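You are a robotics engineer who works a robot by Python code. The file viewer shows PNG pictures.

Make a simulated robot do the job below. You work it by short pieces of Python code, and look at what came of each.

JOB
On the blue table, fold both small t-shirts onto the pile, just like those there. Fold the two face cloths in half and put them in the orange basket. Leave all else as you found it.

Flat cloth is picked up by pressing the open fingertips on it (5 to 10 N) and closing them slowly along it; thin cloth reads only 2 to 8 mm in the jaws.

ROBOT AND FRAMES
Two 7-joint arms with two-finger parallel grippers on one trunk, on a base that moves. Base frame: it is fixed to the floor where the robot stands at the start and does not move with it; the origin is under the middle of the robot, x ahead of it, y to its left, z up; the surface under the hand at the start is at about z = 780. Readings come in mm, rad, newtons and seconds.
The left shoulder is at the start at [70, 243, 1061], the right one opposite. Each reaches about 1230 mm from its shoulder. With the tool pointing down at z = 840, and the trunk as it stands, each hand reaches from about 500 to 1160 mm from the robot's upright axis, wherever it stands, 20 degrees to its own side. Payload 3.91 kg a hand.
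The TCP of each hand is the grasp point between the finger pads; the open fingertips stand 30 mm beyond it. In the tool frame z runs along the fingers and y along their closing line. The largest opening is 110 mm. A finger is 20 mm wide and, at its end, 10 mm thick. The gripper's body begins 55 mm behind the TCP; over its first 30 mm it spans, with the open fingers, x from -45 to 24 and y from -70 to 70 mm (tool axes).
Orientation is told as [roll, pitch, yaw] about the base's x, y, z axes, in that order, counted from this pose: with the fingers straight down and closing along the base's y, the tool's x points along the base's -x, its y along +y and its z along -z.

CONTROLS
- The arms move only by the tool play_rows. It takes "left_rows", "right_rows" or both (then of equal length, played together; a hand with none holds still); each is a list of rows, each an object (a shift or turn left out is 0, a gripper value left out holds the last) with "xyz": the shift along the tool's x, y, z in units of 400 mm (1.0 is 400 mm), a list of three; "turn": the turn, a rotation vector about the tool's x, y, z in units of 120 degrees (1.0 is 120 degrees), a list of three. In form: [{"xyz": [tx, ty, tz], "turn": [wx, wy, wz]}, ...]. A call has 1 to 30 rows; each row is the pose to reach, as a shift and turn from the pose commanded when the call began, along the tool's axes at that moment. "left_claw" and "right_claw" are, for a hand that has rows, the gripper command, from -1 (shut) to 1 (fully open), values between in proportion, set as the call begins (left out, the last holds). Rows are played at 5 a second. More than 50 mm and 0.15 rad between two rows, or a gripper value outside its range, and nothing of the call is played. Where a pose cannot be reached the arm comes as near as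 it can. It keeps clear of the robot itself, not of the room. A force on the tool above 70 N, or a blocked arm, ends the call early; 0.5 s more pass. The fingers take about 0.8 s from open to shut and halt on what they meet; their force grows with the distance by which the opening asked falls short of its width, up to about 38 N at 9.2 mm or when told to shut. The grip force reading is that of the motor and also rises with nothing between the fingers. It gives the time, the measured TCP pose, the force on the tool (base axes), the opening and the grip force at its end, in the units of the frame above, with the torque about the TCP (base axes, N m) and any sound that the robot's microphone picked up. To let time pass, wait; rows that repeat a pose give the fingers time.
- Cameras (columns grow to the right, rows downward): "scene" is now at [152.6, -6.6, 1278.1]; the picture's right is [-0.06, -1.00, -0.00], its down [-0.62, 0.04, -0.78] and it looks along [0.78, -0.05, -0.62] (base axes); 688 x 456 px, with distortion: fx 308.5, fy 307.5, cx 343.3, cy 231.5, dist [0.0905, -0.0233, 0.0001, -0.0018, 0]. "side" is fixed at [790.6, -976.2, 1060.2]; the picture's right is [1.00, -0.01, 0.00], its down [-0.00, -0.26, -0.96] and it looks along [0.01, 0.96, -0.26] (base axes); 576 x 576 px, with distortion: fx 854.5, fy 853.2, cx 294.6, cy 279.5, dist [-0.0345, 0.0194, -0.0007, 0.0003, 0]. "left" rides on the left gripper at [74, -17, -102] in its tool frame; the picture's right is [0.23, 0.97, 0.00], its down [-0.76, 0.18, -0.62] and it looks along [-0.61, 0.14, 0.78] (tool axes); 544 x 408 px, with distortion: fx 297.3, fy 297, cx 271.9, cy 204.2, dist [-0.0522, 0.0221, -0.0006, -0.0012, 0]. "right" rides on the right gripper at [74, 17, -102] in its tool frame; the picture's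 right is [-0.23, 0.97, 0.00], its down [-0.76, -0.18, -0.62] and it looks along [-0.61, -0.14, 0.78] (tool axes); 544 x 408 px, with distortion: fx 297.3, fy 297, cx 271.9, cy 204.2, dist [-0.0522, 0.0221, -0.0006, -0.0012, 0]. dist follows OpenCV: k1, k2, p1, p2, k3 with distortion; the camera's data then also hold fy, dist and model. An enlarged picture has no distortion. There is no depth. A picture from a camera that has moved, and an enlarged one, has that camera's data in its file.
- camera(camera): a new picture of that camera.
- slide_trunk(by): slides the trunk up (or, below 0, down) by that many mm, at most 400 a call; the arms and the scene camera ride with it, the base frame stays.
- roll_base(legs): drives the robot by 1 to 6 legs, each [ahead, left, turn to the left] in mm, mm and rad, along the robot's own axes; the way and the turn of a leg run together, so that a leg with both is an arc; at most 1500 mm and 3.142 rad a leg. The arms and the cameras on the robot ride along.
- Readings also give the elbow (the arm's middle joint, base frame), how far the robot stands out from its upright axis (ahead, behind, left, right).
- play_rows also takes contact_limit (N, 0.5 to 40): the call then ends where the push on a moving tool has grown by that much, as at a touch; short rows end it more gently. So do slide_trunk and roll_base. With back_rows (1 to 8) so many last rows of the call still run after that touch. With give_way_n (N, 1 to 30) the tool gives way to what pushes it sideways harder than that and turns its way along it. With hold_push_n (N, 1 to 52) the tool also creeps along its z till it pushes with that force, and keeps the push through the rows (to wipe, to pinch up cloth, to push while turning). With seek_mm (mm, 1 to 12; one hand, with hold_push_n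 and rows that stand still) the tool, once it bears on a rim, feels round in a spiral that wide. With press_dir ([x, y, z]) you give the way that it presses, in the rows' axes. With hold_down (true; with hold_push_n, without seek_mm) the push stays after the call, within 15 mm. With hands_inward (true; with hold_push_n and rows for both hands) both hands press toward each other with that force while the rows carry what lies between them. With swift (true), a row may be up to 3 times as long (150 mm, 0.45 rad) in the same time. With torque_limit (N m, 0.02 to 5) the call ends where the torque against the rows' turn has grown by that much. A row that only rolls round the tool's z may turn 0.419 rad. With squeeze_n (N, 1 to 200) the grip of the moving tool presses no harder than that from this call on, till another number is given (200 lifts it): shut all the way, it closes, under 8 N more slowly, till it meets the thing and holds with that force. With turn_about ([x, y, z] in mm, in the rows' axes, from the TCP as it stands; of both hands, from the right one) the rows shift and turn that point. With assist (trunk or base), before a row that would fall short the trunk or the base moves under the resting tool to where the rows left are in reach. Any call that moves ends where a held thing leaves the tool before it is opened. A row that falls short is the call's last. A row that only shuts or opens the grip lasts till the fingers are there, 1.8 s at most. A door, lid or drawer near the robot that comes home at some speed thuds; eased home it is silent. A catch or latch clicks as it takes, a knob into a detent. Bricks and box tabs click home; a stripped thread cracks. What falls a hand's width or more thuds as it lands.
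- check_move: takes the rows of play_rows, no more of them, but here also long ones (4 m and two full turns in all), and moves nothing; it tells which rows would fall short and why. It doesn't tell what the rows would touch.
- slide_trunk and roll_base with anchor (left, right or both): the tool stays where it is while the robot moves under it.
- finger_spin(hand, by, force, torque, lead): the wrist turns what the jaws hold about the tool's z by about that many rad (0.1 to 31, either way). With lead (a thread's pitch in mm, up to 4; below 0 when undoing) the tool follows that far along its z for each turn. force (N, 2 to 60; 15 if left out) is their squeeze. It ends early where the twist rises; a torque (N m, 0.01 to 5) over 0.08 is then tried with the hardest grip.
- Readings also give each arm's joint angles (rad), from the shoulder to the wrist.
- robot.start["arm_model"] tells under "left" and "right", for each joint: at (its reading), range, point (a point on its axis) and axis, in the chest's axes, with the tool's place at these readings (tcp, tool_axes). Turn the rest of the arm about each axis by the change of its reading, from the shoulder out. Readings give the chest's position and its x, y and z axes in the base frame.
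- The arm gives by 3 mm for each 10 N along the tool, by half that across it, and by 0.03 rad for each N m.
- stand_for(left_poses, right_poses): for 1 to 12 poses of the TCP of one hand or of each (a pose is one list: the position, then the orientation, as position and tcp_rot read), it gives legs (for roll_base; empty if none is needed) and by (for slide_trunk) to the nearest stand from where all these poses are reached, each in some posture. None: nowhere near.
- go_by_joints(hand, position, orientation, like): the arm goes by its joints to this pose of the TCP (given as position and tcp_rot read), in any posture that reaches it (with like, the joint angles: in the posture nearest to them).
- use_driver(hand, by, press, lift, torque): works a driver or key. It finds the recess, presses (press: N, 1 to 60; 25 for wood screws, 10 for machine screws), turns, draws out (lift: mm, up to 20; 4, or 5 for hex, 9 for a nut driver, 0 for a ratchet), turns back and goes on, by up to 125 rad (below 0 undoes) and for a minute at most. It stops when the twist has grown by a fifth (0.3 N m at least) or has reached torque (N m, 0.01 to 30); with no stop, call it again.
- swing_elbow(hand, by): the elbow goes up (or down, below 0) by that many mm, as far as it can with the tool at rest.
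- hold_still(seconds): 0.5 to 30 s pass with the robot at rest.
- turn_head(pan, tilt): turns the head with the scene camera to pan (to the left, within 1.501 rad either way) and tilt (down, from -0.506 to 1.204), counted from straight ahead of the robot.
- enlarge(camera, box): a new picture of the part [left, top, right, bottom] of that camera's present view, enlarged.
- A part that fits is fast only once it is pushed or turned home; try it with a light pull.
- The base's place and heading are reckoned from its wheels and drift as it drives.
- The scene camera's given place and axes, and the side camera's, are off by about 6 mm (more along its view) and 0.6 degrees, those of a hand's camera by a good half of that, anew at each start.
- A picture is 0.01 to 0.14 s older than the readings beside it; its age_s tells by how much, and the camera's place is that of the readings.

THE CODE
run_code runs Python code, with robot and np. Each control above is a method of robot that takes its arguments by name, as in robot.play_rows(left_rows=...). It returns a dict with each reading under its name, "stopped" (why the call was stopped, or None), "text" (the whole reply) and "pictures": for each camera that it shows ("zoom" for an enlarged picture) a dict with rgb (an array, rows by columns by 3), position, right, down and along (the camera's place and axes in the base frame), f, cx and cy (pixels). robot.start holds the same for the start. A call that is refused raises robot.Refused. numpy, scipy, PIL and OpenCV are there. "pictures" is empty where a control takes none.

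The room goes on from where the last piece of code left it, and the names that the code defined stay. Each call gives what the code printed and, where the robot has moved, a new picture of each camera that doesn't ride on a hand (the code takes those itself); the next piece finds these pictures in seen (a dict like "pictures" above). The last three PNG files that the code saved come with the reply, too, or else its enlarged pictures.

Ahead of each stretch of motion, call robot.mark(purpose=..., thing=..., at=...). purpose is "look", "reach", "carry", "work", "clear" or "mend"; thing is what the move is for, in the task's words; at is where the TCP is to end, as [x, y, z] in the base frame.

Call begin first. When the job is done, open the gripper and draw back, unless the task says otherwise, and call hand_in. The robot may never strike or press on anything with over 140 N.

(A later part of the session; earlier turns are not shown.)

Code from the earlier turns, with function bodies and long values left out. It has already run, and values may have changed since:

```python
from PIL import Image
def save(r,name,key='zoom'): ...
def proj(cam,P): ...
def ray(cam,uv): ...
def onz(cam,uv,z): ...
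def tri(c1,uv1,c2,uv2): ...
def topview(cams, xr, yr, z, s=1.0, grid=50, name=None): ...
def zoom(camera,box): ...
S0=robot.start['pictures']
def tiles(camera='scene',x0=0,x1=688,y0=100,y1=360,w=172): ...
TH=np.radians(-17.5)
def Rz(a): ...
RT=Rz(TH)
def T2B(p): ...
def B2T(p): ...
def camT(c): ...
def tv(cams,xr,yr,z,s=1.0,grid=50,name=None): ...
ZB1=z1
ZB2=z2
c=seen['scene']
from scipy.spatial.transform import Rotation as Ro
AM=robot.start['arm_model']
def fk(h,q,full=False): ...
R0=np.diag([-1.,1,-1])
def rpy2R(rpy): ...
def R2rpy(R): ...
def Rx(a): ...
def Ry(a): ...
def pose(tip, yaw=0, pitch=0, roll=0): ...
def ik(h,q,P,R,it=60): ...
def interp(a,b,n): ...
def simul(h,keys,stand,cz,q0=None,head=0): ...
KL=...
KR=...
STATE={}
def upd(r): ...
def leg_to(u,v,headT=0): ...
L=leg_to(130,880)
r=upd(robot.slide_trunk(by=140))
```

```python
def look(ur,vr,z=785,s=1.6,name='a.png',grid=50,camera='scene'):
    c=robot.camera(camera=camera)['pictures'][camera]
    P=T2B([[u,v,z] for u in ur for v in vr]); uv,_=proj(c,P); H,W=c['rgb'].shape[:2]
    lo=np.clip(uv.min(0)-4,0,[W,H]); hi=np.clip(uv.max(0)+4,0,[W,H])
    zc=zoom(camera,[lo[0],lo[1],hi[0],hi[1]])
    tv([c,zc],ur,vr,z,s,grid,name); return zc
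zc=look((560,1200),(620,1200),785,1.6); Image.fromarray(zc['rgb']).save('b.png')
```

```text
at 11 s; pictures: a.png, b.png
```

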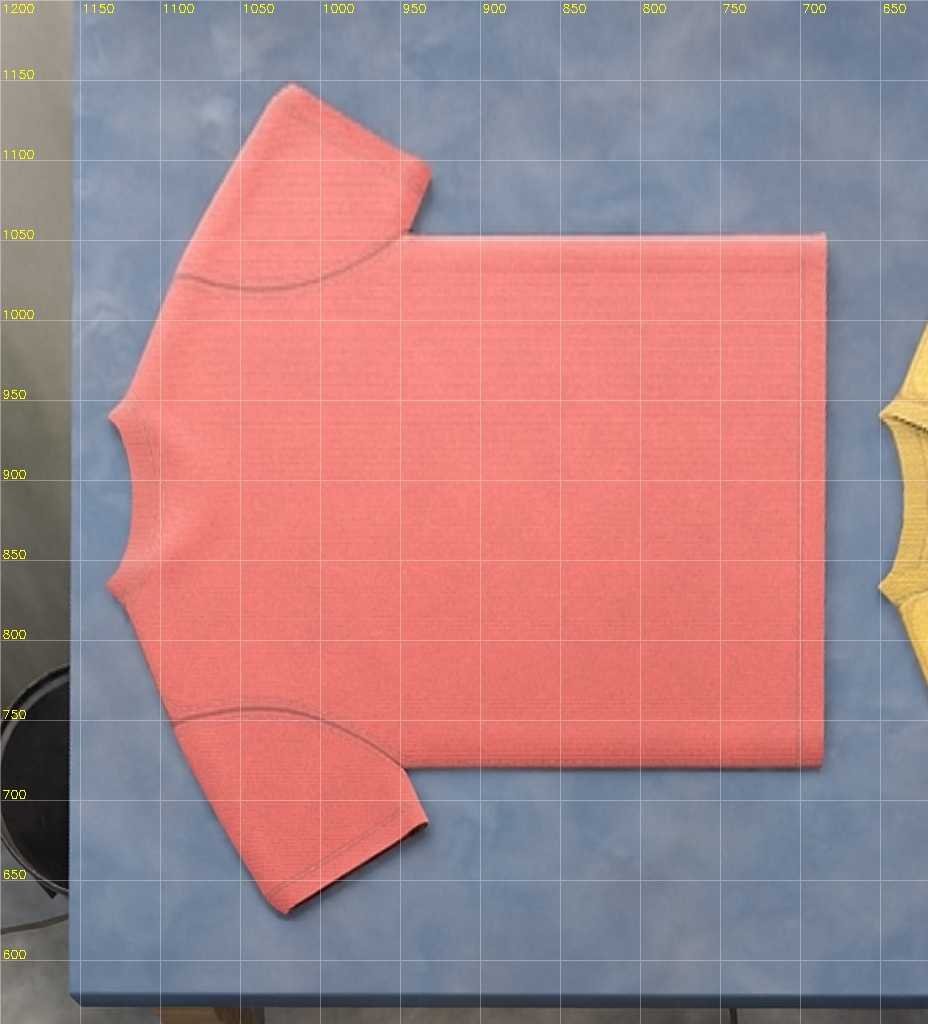

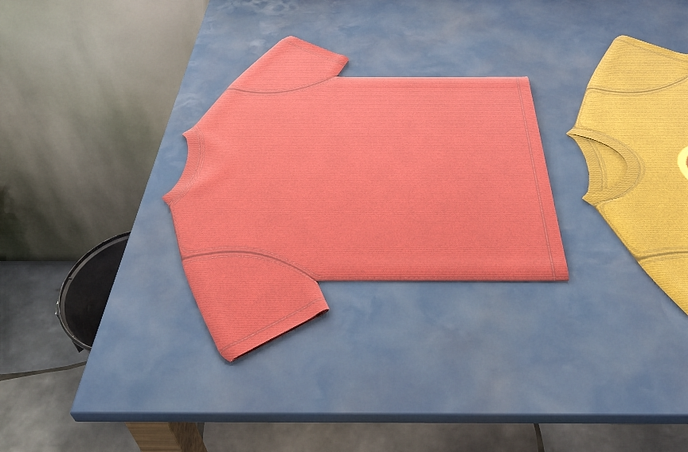

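```python
H2=('left','right')
def cur(h):
    return B2T(STATE[h+'_position']),RT.T@rpy2R(STATE[h+'_tcp_rot'])
def tip(h):
    p,R=cur(h); return p+30*R[:,2]
def claw(mm): return float(np.clip(2*mm/110-1,-1,1))
def rows_of(h,poses,base=None):
    p0,Rb=cur(h) if base is None else base
    return [{'xyz':[float(x) for x in Rb.T@(p-p0)/400],'turn':[float(x) for x in Ro.from_matrix(Rb.T@R).as_rotvec()/np.radians(120)]} for p,R in poses]
def brief(r,hands=H2):
    print('t',r['t'],'stopped:',r['stopped'])
    for h in hands:
        p,R=cur(h)
        print(' ',h,'tip',tip(h).round(1),'z',R[:,2].round(2),'F',B2T(r[h+'_wrist_force']).round(1),'gap',r[h+'_finger_gap'],'gripF',r[h+'_finger_force'],'q',np.round(r[h+'_joint angles'],2))
    for l in r['text'].split('\n'):
        if not any(l.startswith(k) for k in ('t:','left_','right_','trunk travel','robot x','stands out','chest ','head pan')): print('  >',l)
from scipy.interpolate import PchipInterpolator
def path(h,keys,N=200):
    # keys: [u,v,z,yaw,pitch,roll] of the fingertips; starts from the first key; returns dense params
    K=np.array(keys,float); t=np.linspace(0,1,len(K))
    return PchipInterpolator(t,K)(np.linspace(0,1,N))
def par(h,yaw_near=0):
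    p,R=cur(h); M=R@R0
    a=Ro.from_matrix(M).as_euler('zxy',degrees=True)  # Ry Rx Rz
    y=a[0]+360*round((yaw_near-a[0])/360)
    return list(tip(h))+[y,a[2],a[1]]
def P_(k): return pose(k[:3],k[3],k[4],k[5])
def sample(dense,step=40,astep=0.13,ease=True):
    # dense: dict hand-> (N,6); common timing
    ps={h:[P_(k) for k in d] for h,d in dense.items()}
    N=len(next(iter(ps.values()))); c=np.zeros(N)
    for i in range(1,N):
        c[i]=c[i-1]+max(max(np.linalg.norm(p[i][0]-p[i-1][0])/step,Ro.from_matrix(p[i][1]@p[i-1][1].T).magnitude()/astep) for p in ps.values())+1e-9
    tot=c[-1]
    n=max(1,int(np.ceil(tot+(1 if ease and tot>1 else 0))))
    w=np.ones(n)
    if ease and n>2: w[0]=w[-1]=0.5
    s=np.cumsum(w)/w.sum()*tot; idx=np.interp(s,c,np.arange(N))
    return {h:[P_([np.interp(i,np.arange(N),d[:,j]) for j in range(6)]) for i in idx] for h,d in dense.items()}
def plan(step=40,astep=0.13,**keys):
    dense={}
    for h,K in keys.items():
        dense[h]=path(h,[par(h,K[0][3] if not hasattr(plan,'y') else plan.y[h])]+[list(k) for k in K])
    return sample(dense,step,astep)
plan.y={'left':0,'right':0}
def check(pl):
    n=len(next(iter(pl.values()))); st=int(np.ceil(n/30))
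    kw={h+'_rows':rows_of(h,p[::-1][::st][::-1]) for h,p in pl.items()}
    r=robot.check_move(**kw); print(n,'rows; check:',r['text'])
def play(pl,gap=None,quiet=False,**kw):
    n=len(next(iter(pl.values()))); parts=int(np.ceil(n/30)); m=int(np.ceil(n/parts))
    for i in range(0,n,m):
        a={h+'_rows':rows_of(h,p[i:i+m]) for h,p in pl.items()}
        if gap is not None and i==0:
            for h in pl: a[h+'_claw']=claw(gap[h] if isinstance(gap,dict) else gap)
        r=upd(robot.play_rows(**a,**kw))
        for h in pl: plan.y[h]=par(h,plan.y[h])[3] if n<3 else _unwrap(h,pl[h][i:i+m])
        if r['stopped']: break
    if not quiet: brief(r,list(pl))
    return r
def _unwrap(h,ps):
    y=plan.y[h]
    for p,R in ps:
        a=Ro.from_matrix(R@R0).as_euler('zxy',degrees=True)[0]; y=a+360*round((y-a)/360)
    return y
def mark(purpose,thing,k): robot.mark(purpose=purpose,thing=thing,at=[float(x) for x in T2B(P_(list(k)+[0]*(6-len(k)))[0])])
def hands(name='b.png'):
    a=robot.camera(camera='left')['pictures']['left']; b=robot.camera(camera='right')['pictures']['right']
    Image.fromarray(np.hstack([a['rgb'],b['rgb']])).save(name); return a,b
print(par('left'),par('right'))
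pl=plan(left=[[700,1020,900,-80,0,0],[662,1015,820,-90,0,0]],right=[[740,690,900,-80,0,0],[748,712,820,-90,0,0]])
check(pl)
```

```text
[np.float64(936.833611598774), np.float64(1099.4286689123317), np.float64(1104.20029999918), np.float64(0.08208351958282821), np.float64(0.11491977452324931), np.float64(0.22901871697419404)] [np.float64(799.3714510190548), np.float64(546.2769548235032), np.float64(1130.60005999998), np.float64(0.0820828638571959), np.float64(0.11459144143278471), np.float64(-0.0001641658904419772)]
15 rows; check: every row is in reach
at 11 s; pictures: scene, side
```

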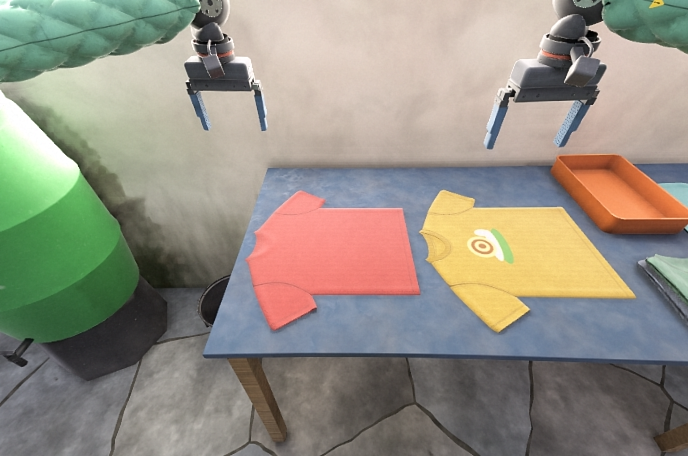

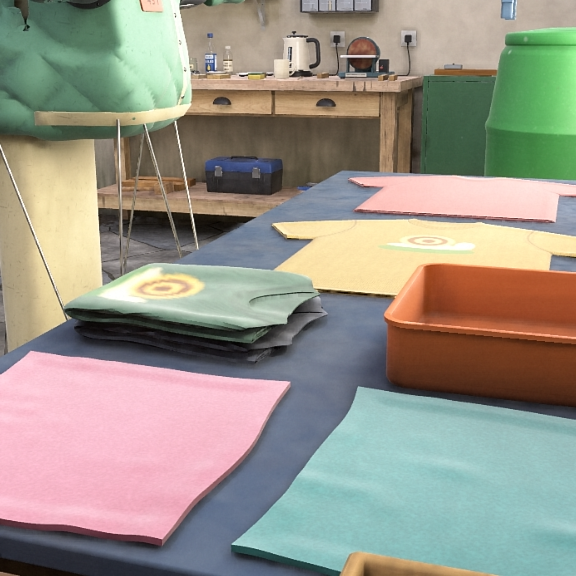

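```python
mark('reach','pink t-shirt, near sleeve and hem corner',[662,1015,785,-90])
r=play(pl,gap=36)
a,b=hands('b.png')
o1=tv(a,(590,830),(900,1140),785,2.2,grid=20); o2=tv(b,(640,880),(620,860),785,2.2,grid=20)
Image.fromarray(np.hstack([o1,o2])).save('a.png')
```

```text
t 14.9 stopped: None
  left tip [ 660.2 1015.9  821.9] z [ 0.  0. -1.] F [-0.3  0.7  0.1] gap 36.4 gripF 0.1 q [ 1.41  0.87 -1.76  2.32  1.27 -1.42 -0.08]
  right tip [747.4 712.6 821.9] z [-0. -0. -1.] F [-0.  -0.2  0.2] gap 35.6 gripF 0.1 q [ 1.49  0.84 -1.8   2.15 -1.78  1.36 -0.24]
  > left joints allow a turn about the tool's z of: [2.967, -3.142]
  > right joints allow a turn about the tool's z of: [3.316, -2.793]
at 15 s; pictures: scene, side, b.png, a.png
```

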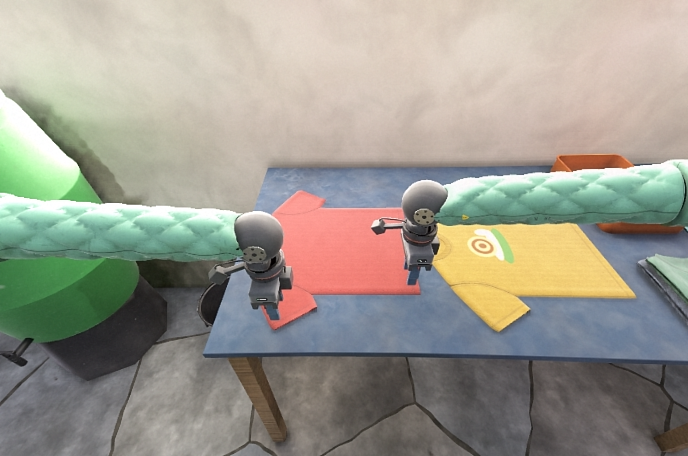

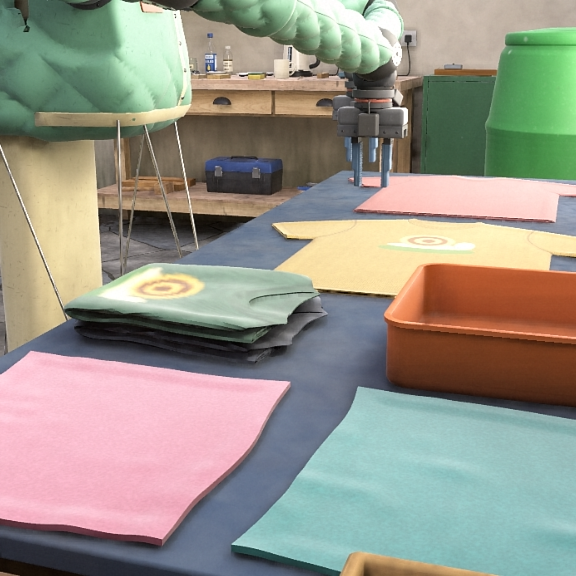

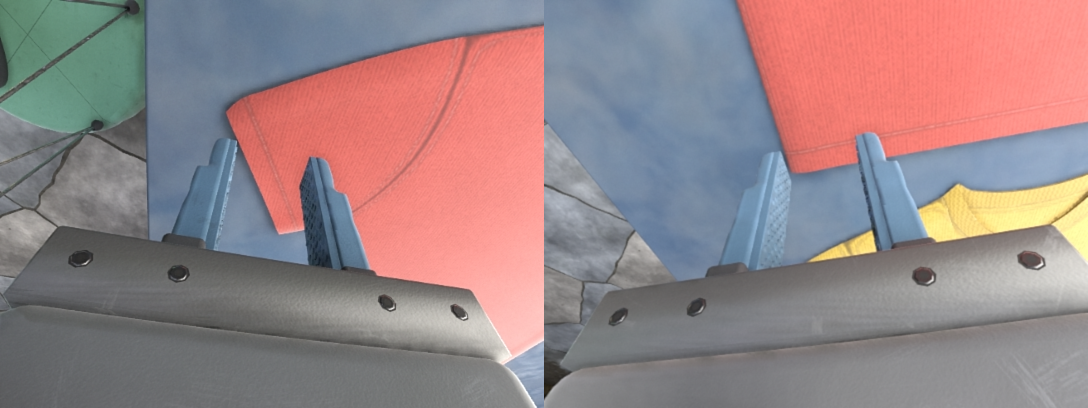

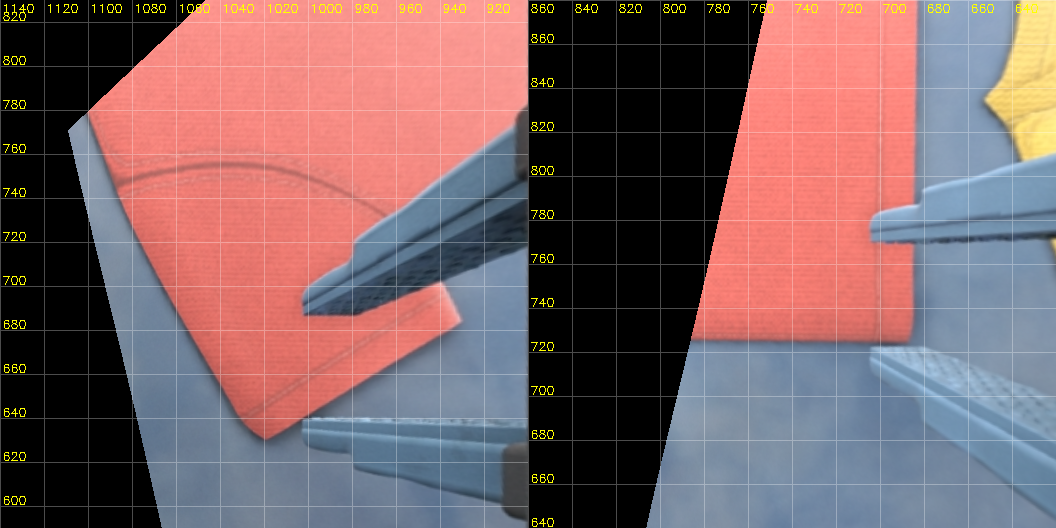

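```python
pl=plan(step=20,left=[[662,1018,791,-90,0,0]],right=[[751,706,791,-90,0,0]])
r=play(pl)
def still(n,hs=H2): return {h+'_rows':[{'xyz':[0,0,0]}]*n for h in hs}
r=upd(robot.play_rows(**still(5),hold_push_n=7)); brief(r)
a,b=hands('b.png')
```

```text
t 16.0 stopped: None
  left tip [ 661.6 1017.6  790.8] z [ 0.  0. -1.] F [-0.3 -0.1  0.1] gap 36.4 gripF 0.1 q [ 1.37  0.86 -1.78  2.3   1.22 -1.4  -0.09]
  right tip [751.  705.7 791.4] z [ 0.01 -0.   -1.  ] F [0.1 0.1 0.2] gap 35.6 gripF 0.1 q [ 1.45  0.84 -1.82  2.12 -1.83  1.33 -0.25]
  > left joints allow a turn about the tool's z of: [2.967, -3.142]
  > right joints allow a turn about the tool's z of: [3.316, -2.793]
t 17.4 stopped: None
  left tip [ 661.6 1017.6  782.4] z [ 0.  0. -1.] F [0.1 0.7 6.5] gap 36.4 gripF 0.0 q [ 1.36  0.86 -1.78  2.29  1.2  -1.39 -0.09]
  right tip [751.  705.7 782.4] z [ 0.01 -0.   -1.  ] F [-0.3 -0.7  6.8] gap 35.6 gripF 0.2 q [ 1.44  0.84 -1.82  2.12 -1.85  1.32 -0.25]
  > left joints allow a turn about the tool's z of: [2.967, -3.142]
  > right joints allow a turn about the tool's z of: [3.316, -2.793]
at 17 s; pictures: scene, side, b.png
```

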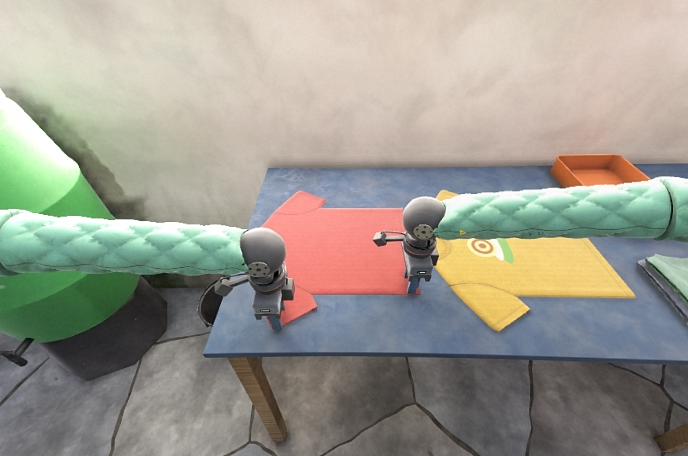

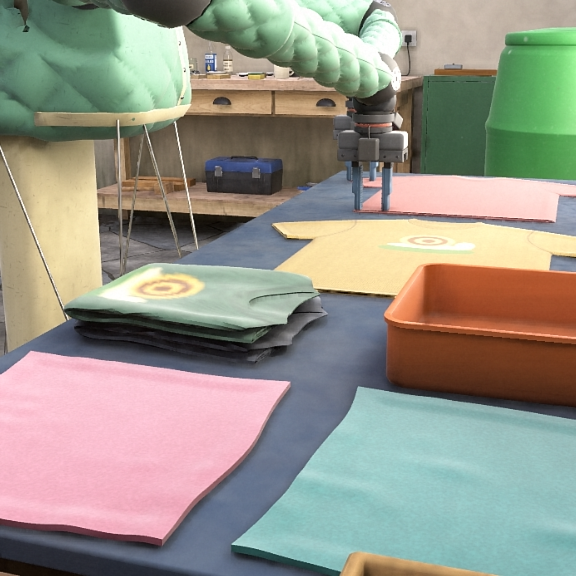

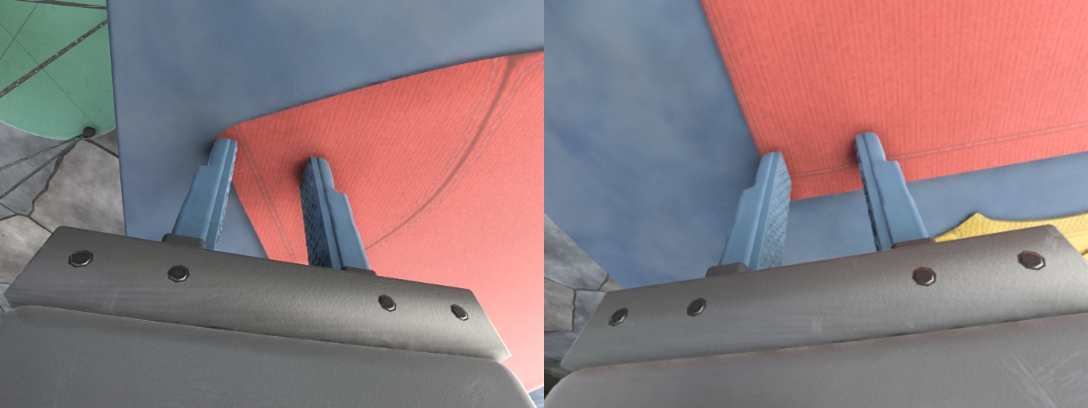

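```python
def pinch(shift,push=7,n=6,sq=7):
    # shift: dict hand -> table-frame xy shift while closing
    a={}
    for h,s in shift.items():
        p,R=cur(h); a[h+'_rows']=rows_of(h,[(p+np.r_[s,0]*min(1,(i+1)/(n-1)),R) for i in range(n)]); a[h+'_claw']=-1
    r=upd(robot.play_rows(**a,hold_push_n=push,squeeze_n=sq)); brief(r,list(shift)); return r
mark('work','pink t-shirt, pinch the near side',[677,1018,782,-90])
r=pinch({'left':[15,0],'right':[15,0]})
a,b=hands('b.png')
def hz(name='a.png',box=(170,70,390,235)):
    ims=[zoom(h,box)['rgb'] for h in H2]; Image.fromarray(np.hstack(ims)).save(name)
hz()
```

```text
t 19.1 stopped: None
  left tip [ 676.6 1017.7  782.4] z [-0. -0. -1.] F [-0.3  0.4  6.2] gap 21.8 gripF 0.6 q [ 1.36  0.86 -1.78  2.26  1.22 -1.38 -0.12]
  right tip [766.3 706.1 782.6] z [ 0.01  0.   -1.  ] F [0.1 1.  6.7] gap 14.3 gripF 1.3 q [ 1.44  0.83 -1.81  2.08 -1.83  1.32 -0.27]
  > left joints allow a turn about the tool's z of: [2.967, -3.491]
  > right joints allow a turn about the tool's z of: [3.316, -2.793]
at 20 s; pictures: scene, side, b.png, a.png
```

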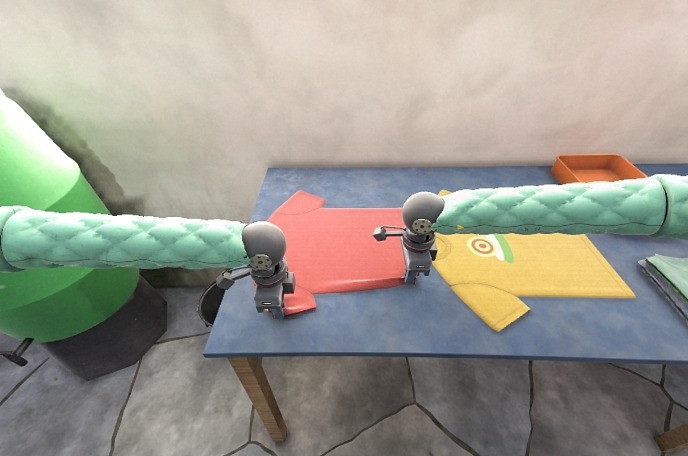

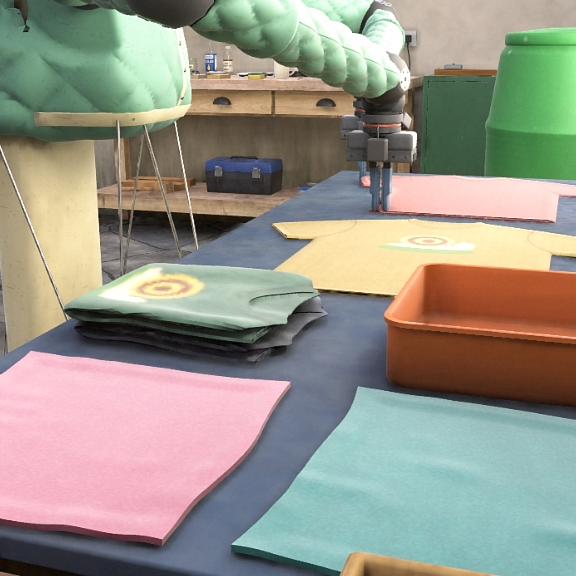

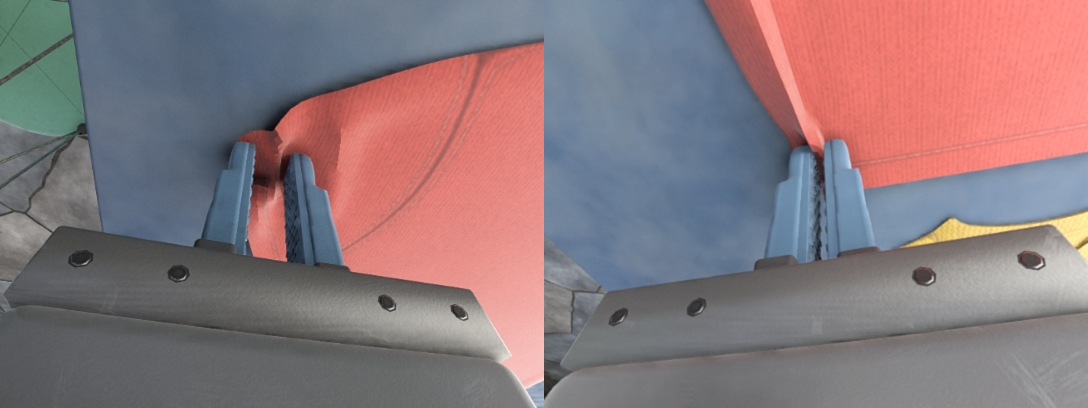

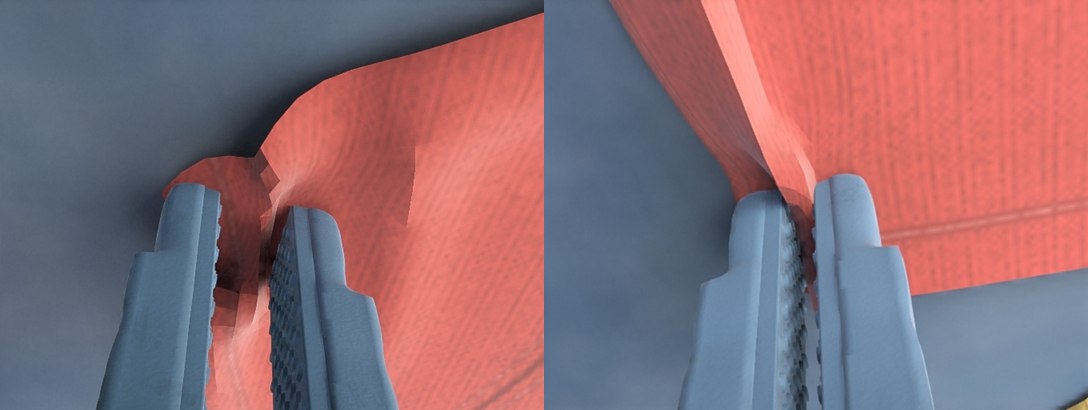

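```python
r=upd(robot.play_rows(**still(4),left_claw=-1,right_claw=-1,hold_push_n=7,squeeze_n=30)); brief(r)
hz()
zc=look((560,1200),(620,1200),785,1.6,name='c.png'); Image.fromarray(zc['rgb']).save('b.png')
```

```text
t 20.7 stopped: None
  left tip [ 676.9 1017.4  782.4] z [-0.   -0.01 -1.  ] F [-0.6  0.5  8.2] gap 3.4 gripF 37.8 q [ 1.36  0.86 -1.77  2.26  1.22 -1.38 -0.12]
  right tip [766.3 706.1 782.6] z [ 0.01  0.   -1.  ] F [0.  1.3 6.6] gap 3.9 gripF 38.2 q [ 1.44  0.83 -1.81  2.08 -1.83  1.31 -0.28]
  > left joints allow a turn about the tool's z of: [2.967, -3.491]
  > right joints allow a turn about the tool's z of: [3.316, -2.793]
at 21 s; pictures: scene, side, a.png, c.png, b.png
```

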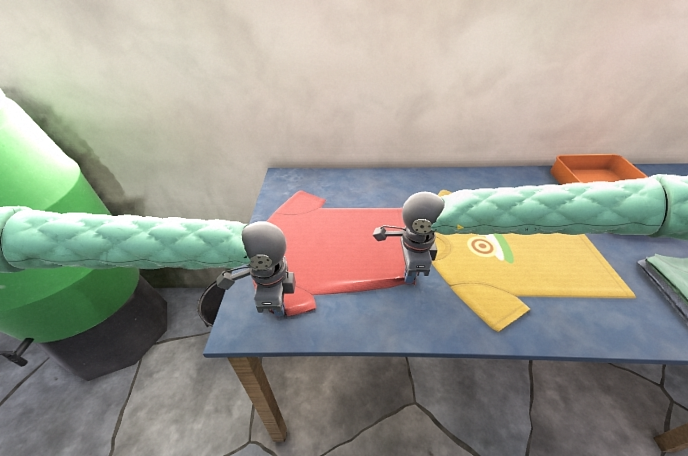

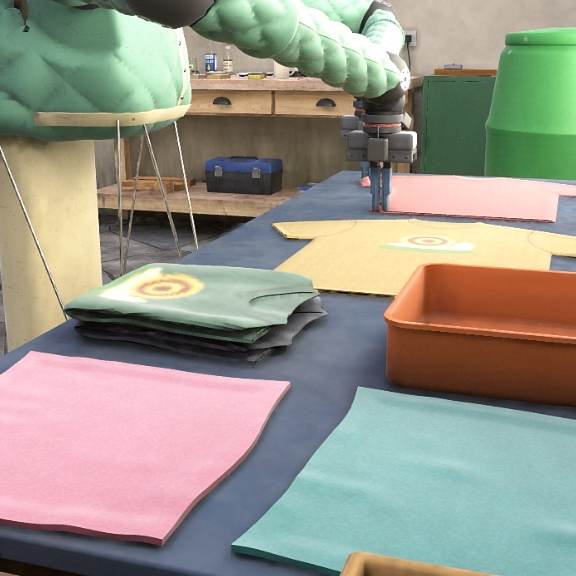

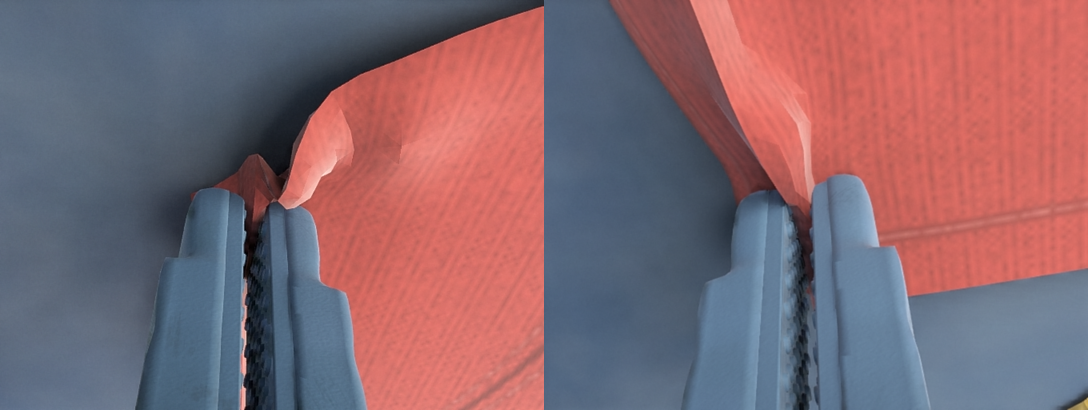

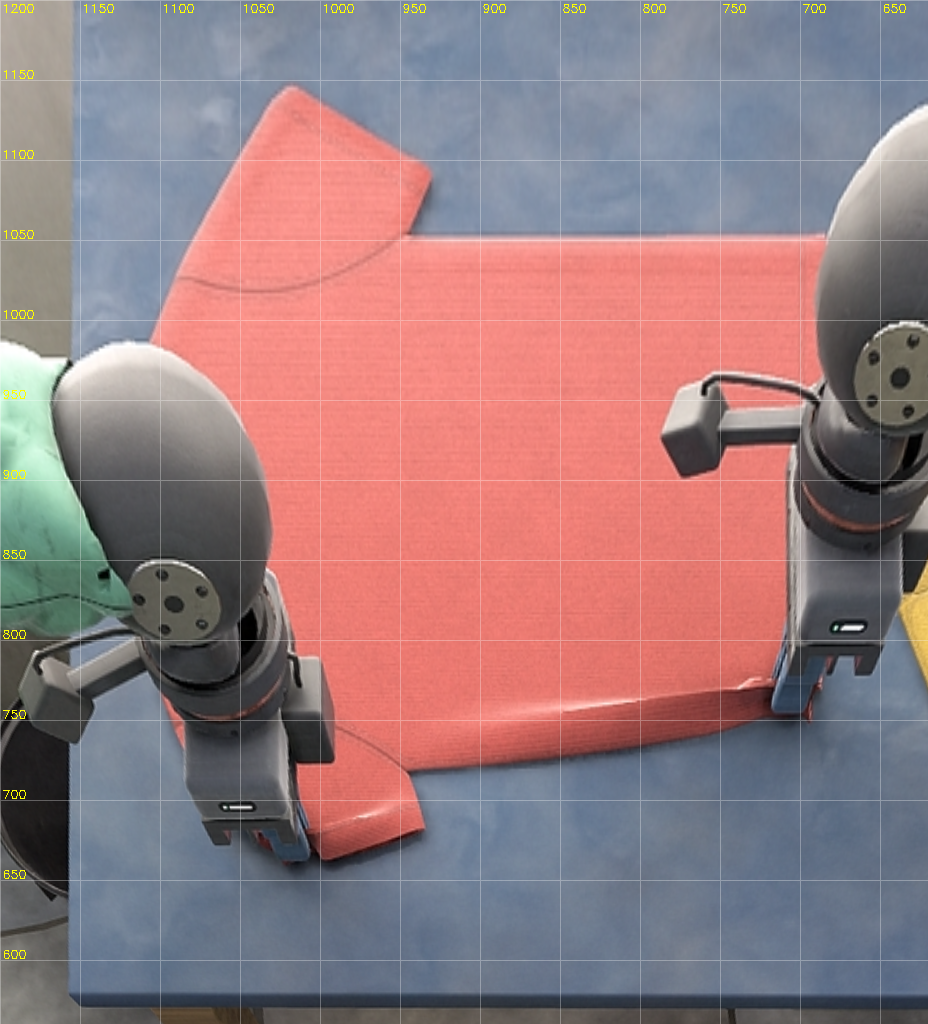

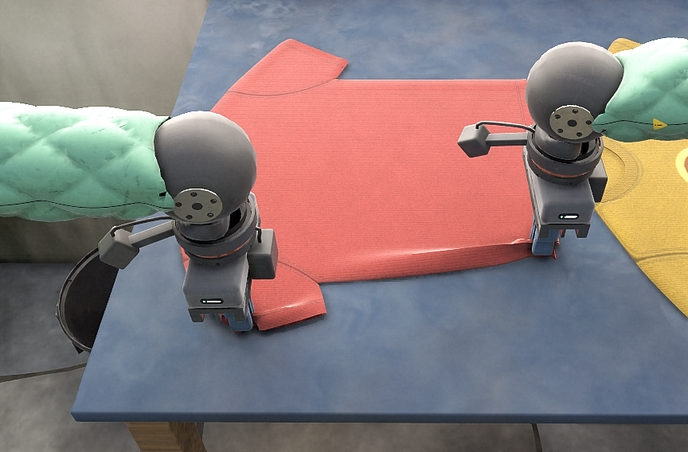

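```python
def arc(h,uf,uend,zend,hgt,pitch_end,n=8,vend=None,yaw=-90):
    t0=tip(h); ks=[]
    for i in range(1,n+1):
        a=np.pi*i/n; f=(1-np.cos(a))/2
        u=t0[0]+(uend-t0[0])*f; z=t0[2]+(zend-t0[2])*i/n+hgt*np.sin(a)
        v=t0[1] if vend is None else t0[1]+(vend-t0[1])*f
        ks.append([u,v,z,yaw,pitch_end*np.clip((i/n-0.15)/0.85,0,1),0])
    return ks
pl=plan(step=22,astep=0.08,left=arc('left',798,912,800,95,35),right=arc('right',798,822,800,26,35))
check(pl)
mark('work','pink t-shirt, fold the near side over',[912,1018,800,-90,35])
r=play(pl)
hands('a.png')
zc=look((560,1200),(620,1200),788,1.6,name='c.png'); Image.fromarray(zc['rgb']).save('b.png')
```

```text
17 rows; check: every row is in reach
t 24.6 stopped: None
  left tip [ 911.8 1016.6  797.2] z [-0.57  0.   -0.82] F [-0.1 -0.7  0.3] gap 3.4 gripF 37.7 q [ 1.38  0.53 -1.67  1.36  1.89 -1.75 -0.73]
  right tip [821.7 705.1 797.5] z [-0.58  0.   -0.82] F [-0.3  0.4  0.5] gap 3.6 gripF 38.0 q [ 1.42  0.67 -1.75  1.63 -1.22  1.65 -0.62]
  > left joints allow a turn about the tool's z of: [2.269, -4.014]
  > right joints allow a turn about the tool's z of: [3.84, -2.443]
at 25 s; pictures: scene, side, a.png, c.png, b.png
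```

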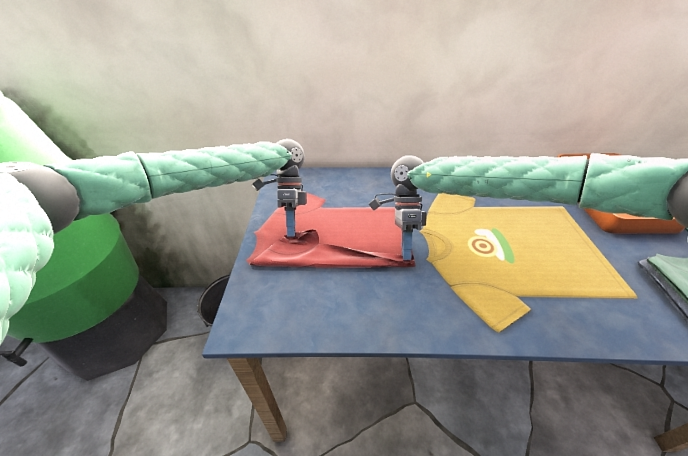

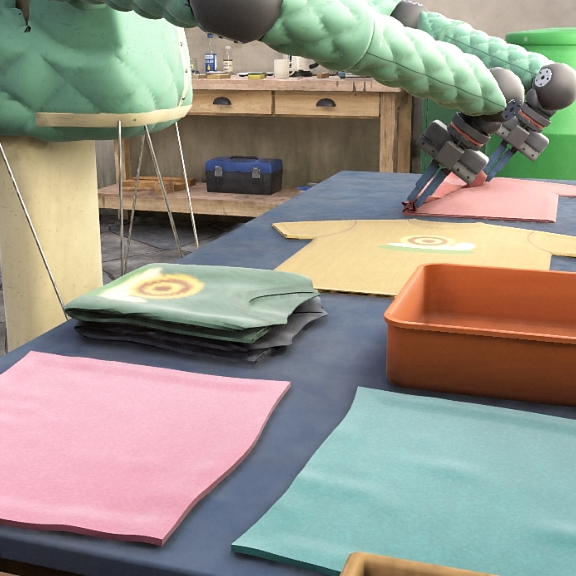

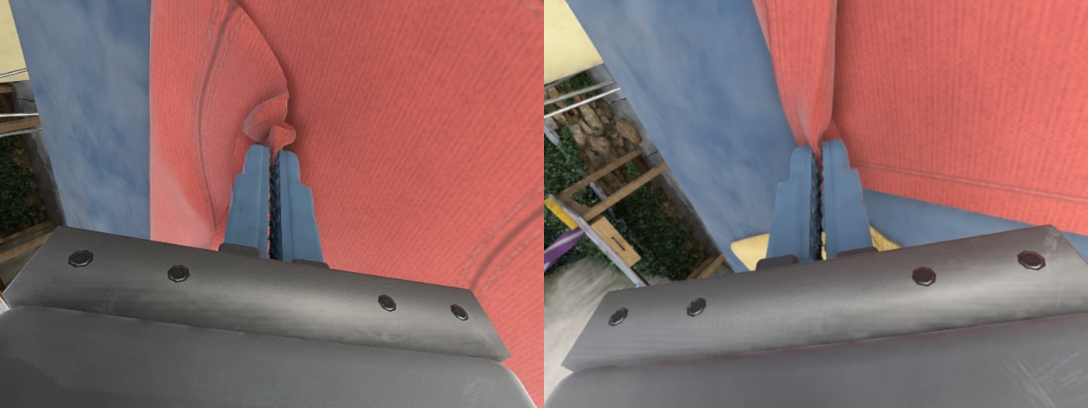

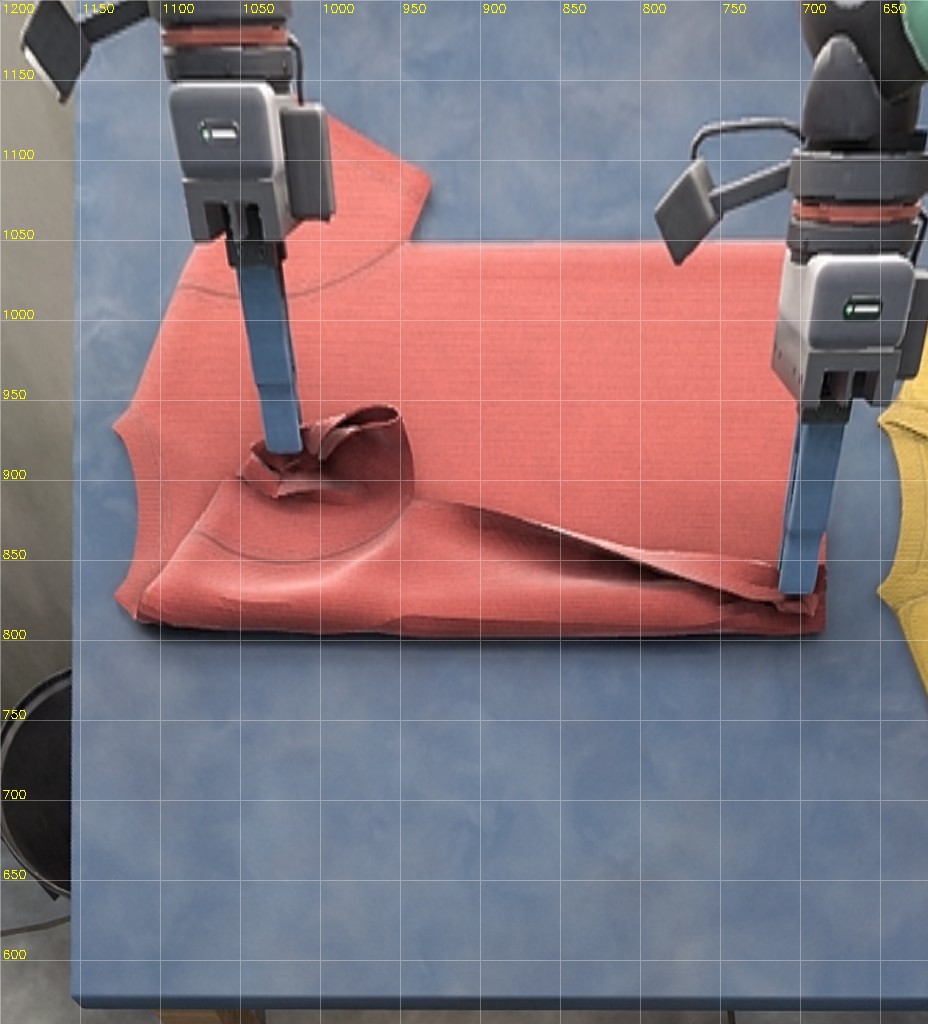

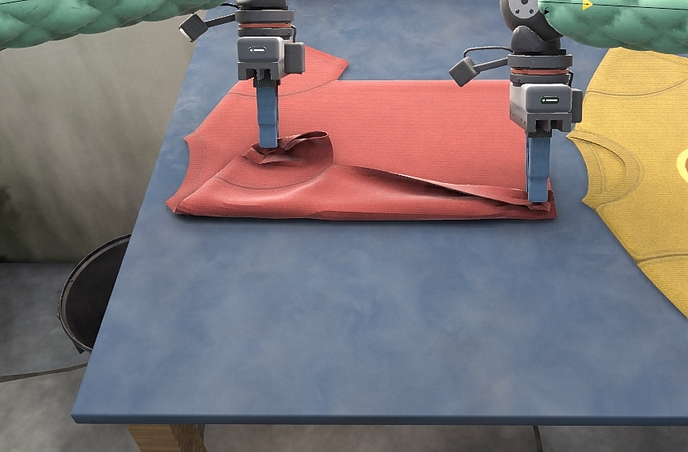

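```python
pl=plan(step=10,astep=0.08,left=[[899,1017,806,-90,35,0],[887,1017,801,-90,35,0]],right=[[818,705,800,-90,35,0],[814,705,799,-90,35,0]])
r=play(pl)
zc=look((700,1160),(660,1160),788,1.8,name='c.png'); Image.fromarray(zc['rgb']).save('b.png')
Image.fromarray(zoom('side',[380,150,500,230])['rgb']).save('a.png')
```

```text
t 26.0 stopped: None
  left tip [ 887.  1017.2  801.4] z [-0.58  0.   -0.82] F [ 0.1 -0.5 -0.3] gap 3.4 gripF 37.7 q [ 1.38  0.56 -1.67  1.44  1.9  -1.74 -0.69]
  right tip [813.8 705.4 798.9] z [-0.58  0.   -0.82] F [-0.1  0.2  0.8] gap 3.6 gripF 37.6 q [ 1.41  0.68 -1.75  1.65 -1.22  1.64 -0.61]
  > left joints allow a turn about the tool's z of: [2.269, -4.014]
  > right joints allow a turn about the tool's z of: [3.84, -2.443]
at 26 s; pictures: scene, side, c.png, b.png, a.png
```

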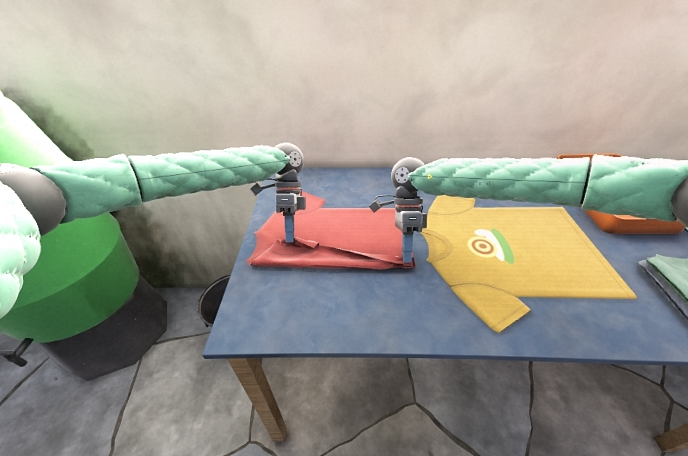

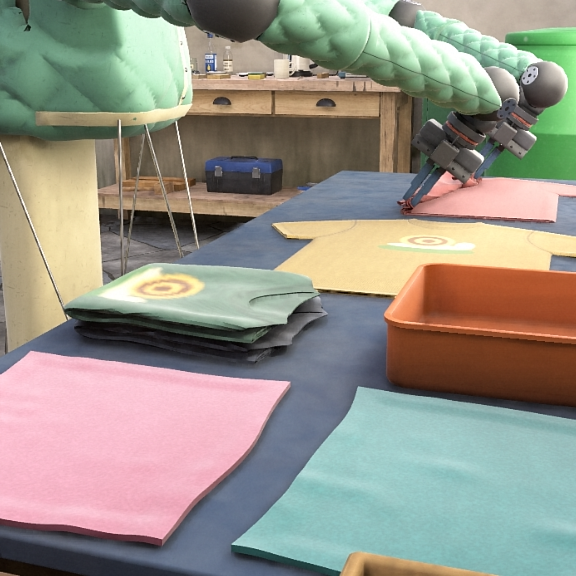

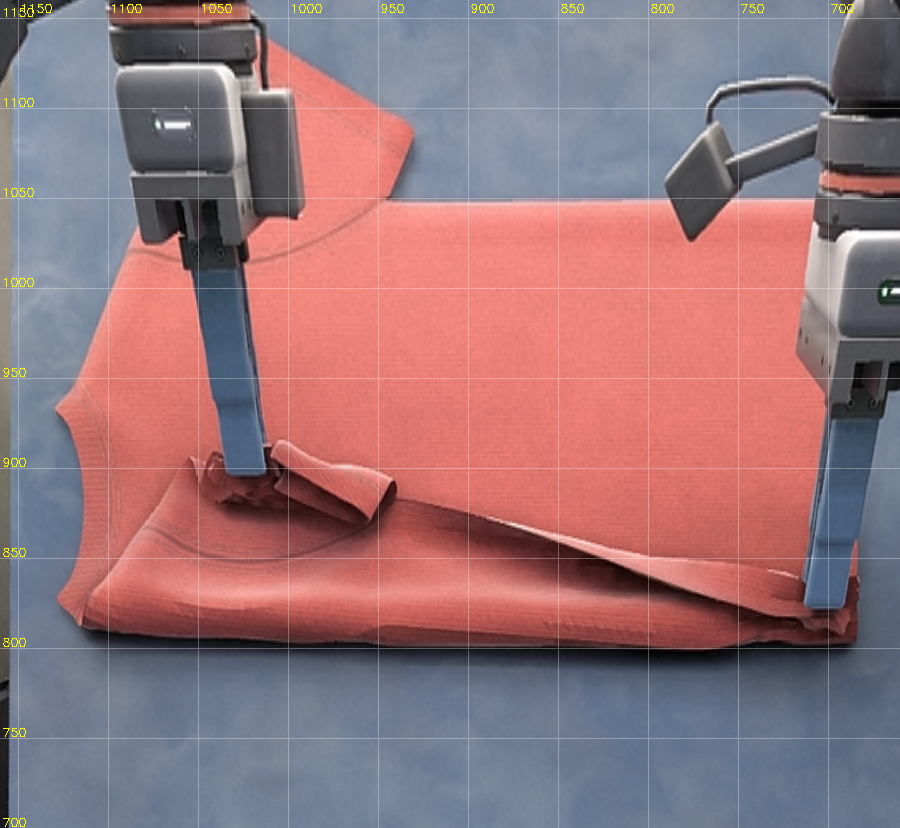

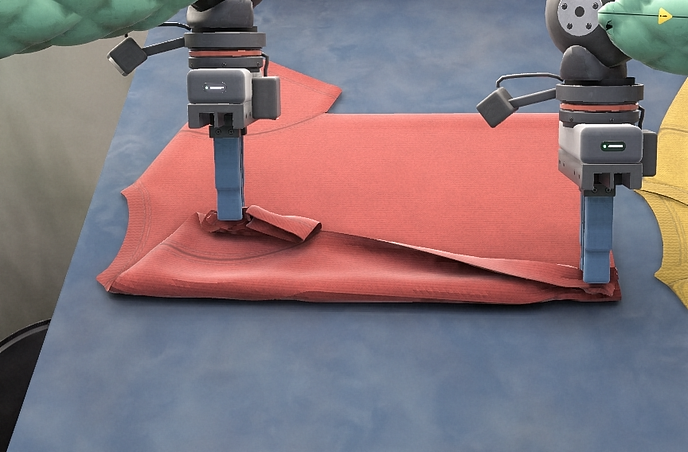

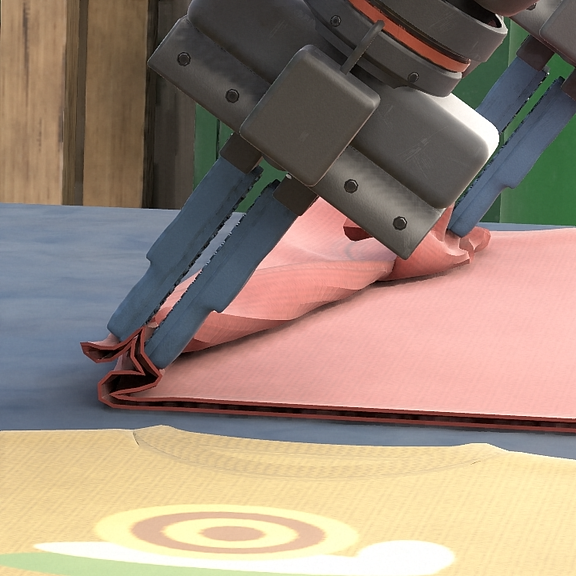

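```python
pl=plan(step=20,astep=0.08,left=[[850,1019,845,-90,30,0],[795,1021,880,-90,25,0],[842,1022,866,-90,35,0],[876,1022,835,-90,44,0],[892,1022,801,-90,48,0]],
        right=[[808,705,806,-90,30,0],[797,705,810,-90,25,0],[807,705,809,-90,35,0],[815,705,804,-90,44,0],[820,705,799,-90,48,0]])
check(pl)
mark('mend','pink t-shirt, near fold',[892,1022,801,-90,48])
r=play(pl)
zc=look((700,1160),(660,1160),788,1.8,name='c.png'); Image.fromarray(zc['rgb']).save('b.png')
Image.fromarray(zoom('side',[380,150,500,230])['rgb']).save('a.png')
```

```text
15 rows; check: every row is in reach
t 29.6 stopped: None
  left tip [ 891.9 1022.   801.2] z [-0.74 -0.   -0.68] F [-0.4 -0.8  0.4] gap 3.4 gripF 38.3 q [ 1.4   0.5  -1.75  1.28  2.08 -1.86 -0.76]
  right tip [819.8 704.8 799.4] z [-0.74 -0.01 -0.67] F [-0.6  0.6  1. ] gap 3.6 gripF 38.0 q [ 1.39  0.61 -1.76  1.51 -1.06  1.8  -0.67]
  > left joints allow a turn about the tool's z of: [2.269, -4.014]
  > right joints allow a turn about the tool's z of: [4.014, -2.269]
at 30 s; pictures: scene, side, c.png, b.png, a.png
```

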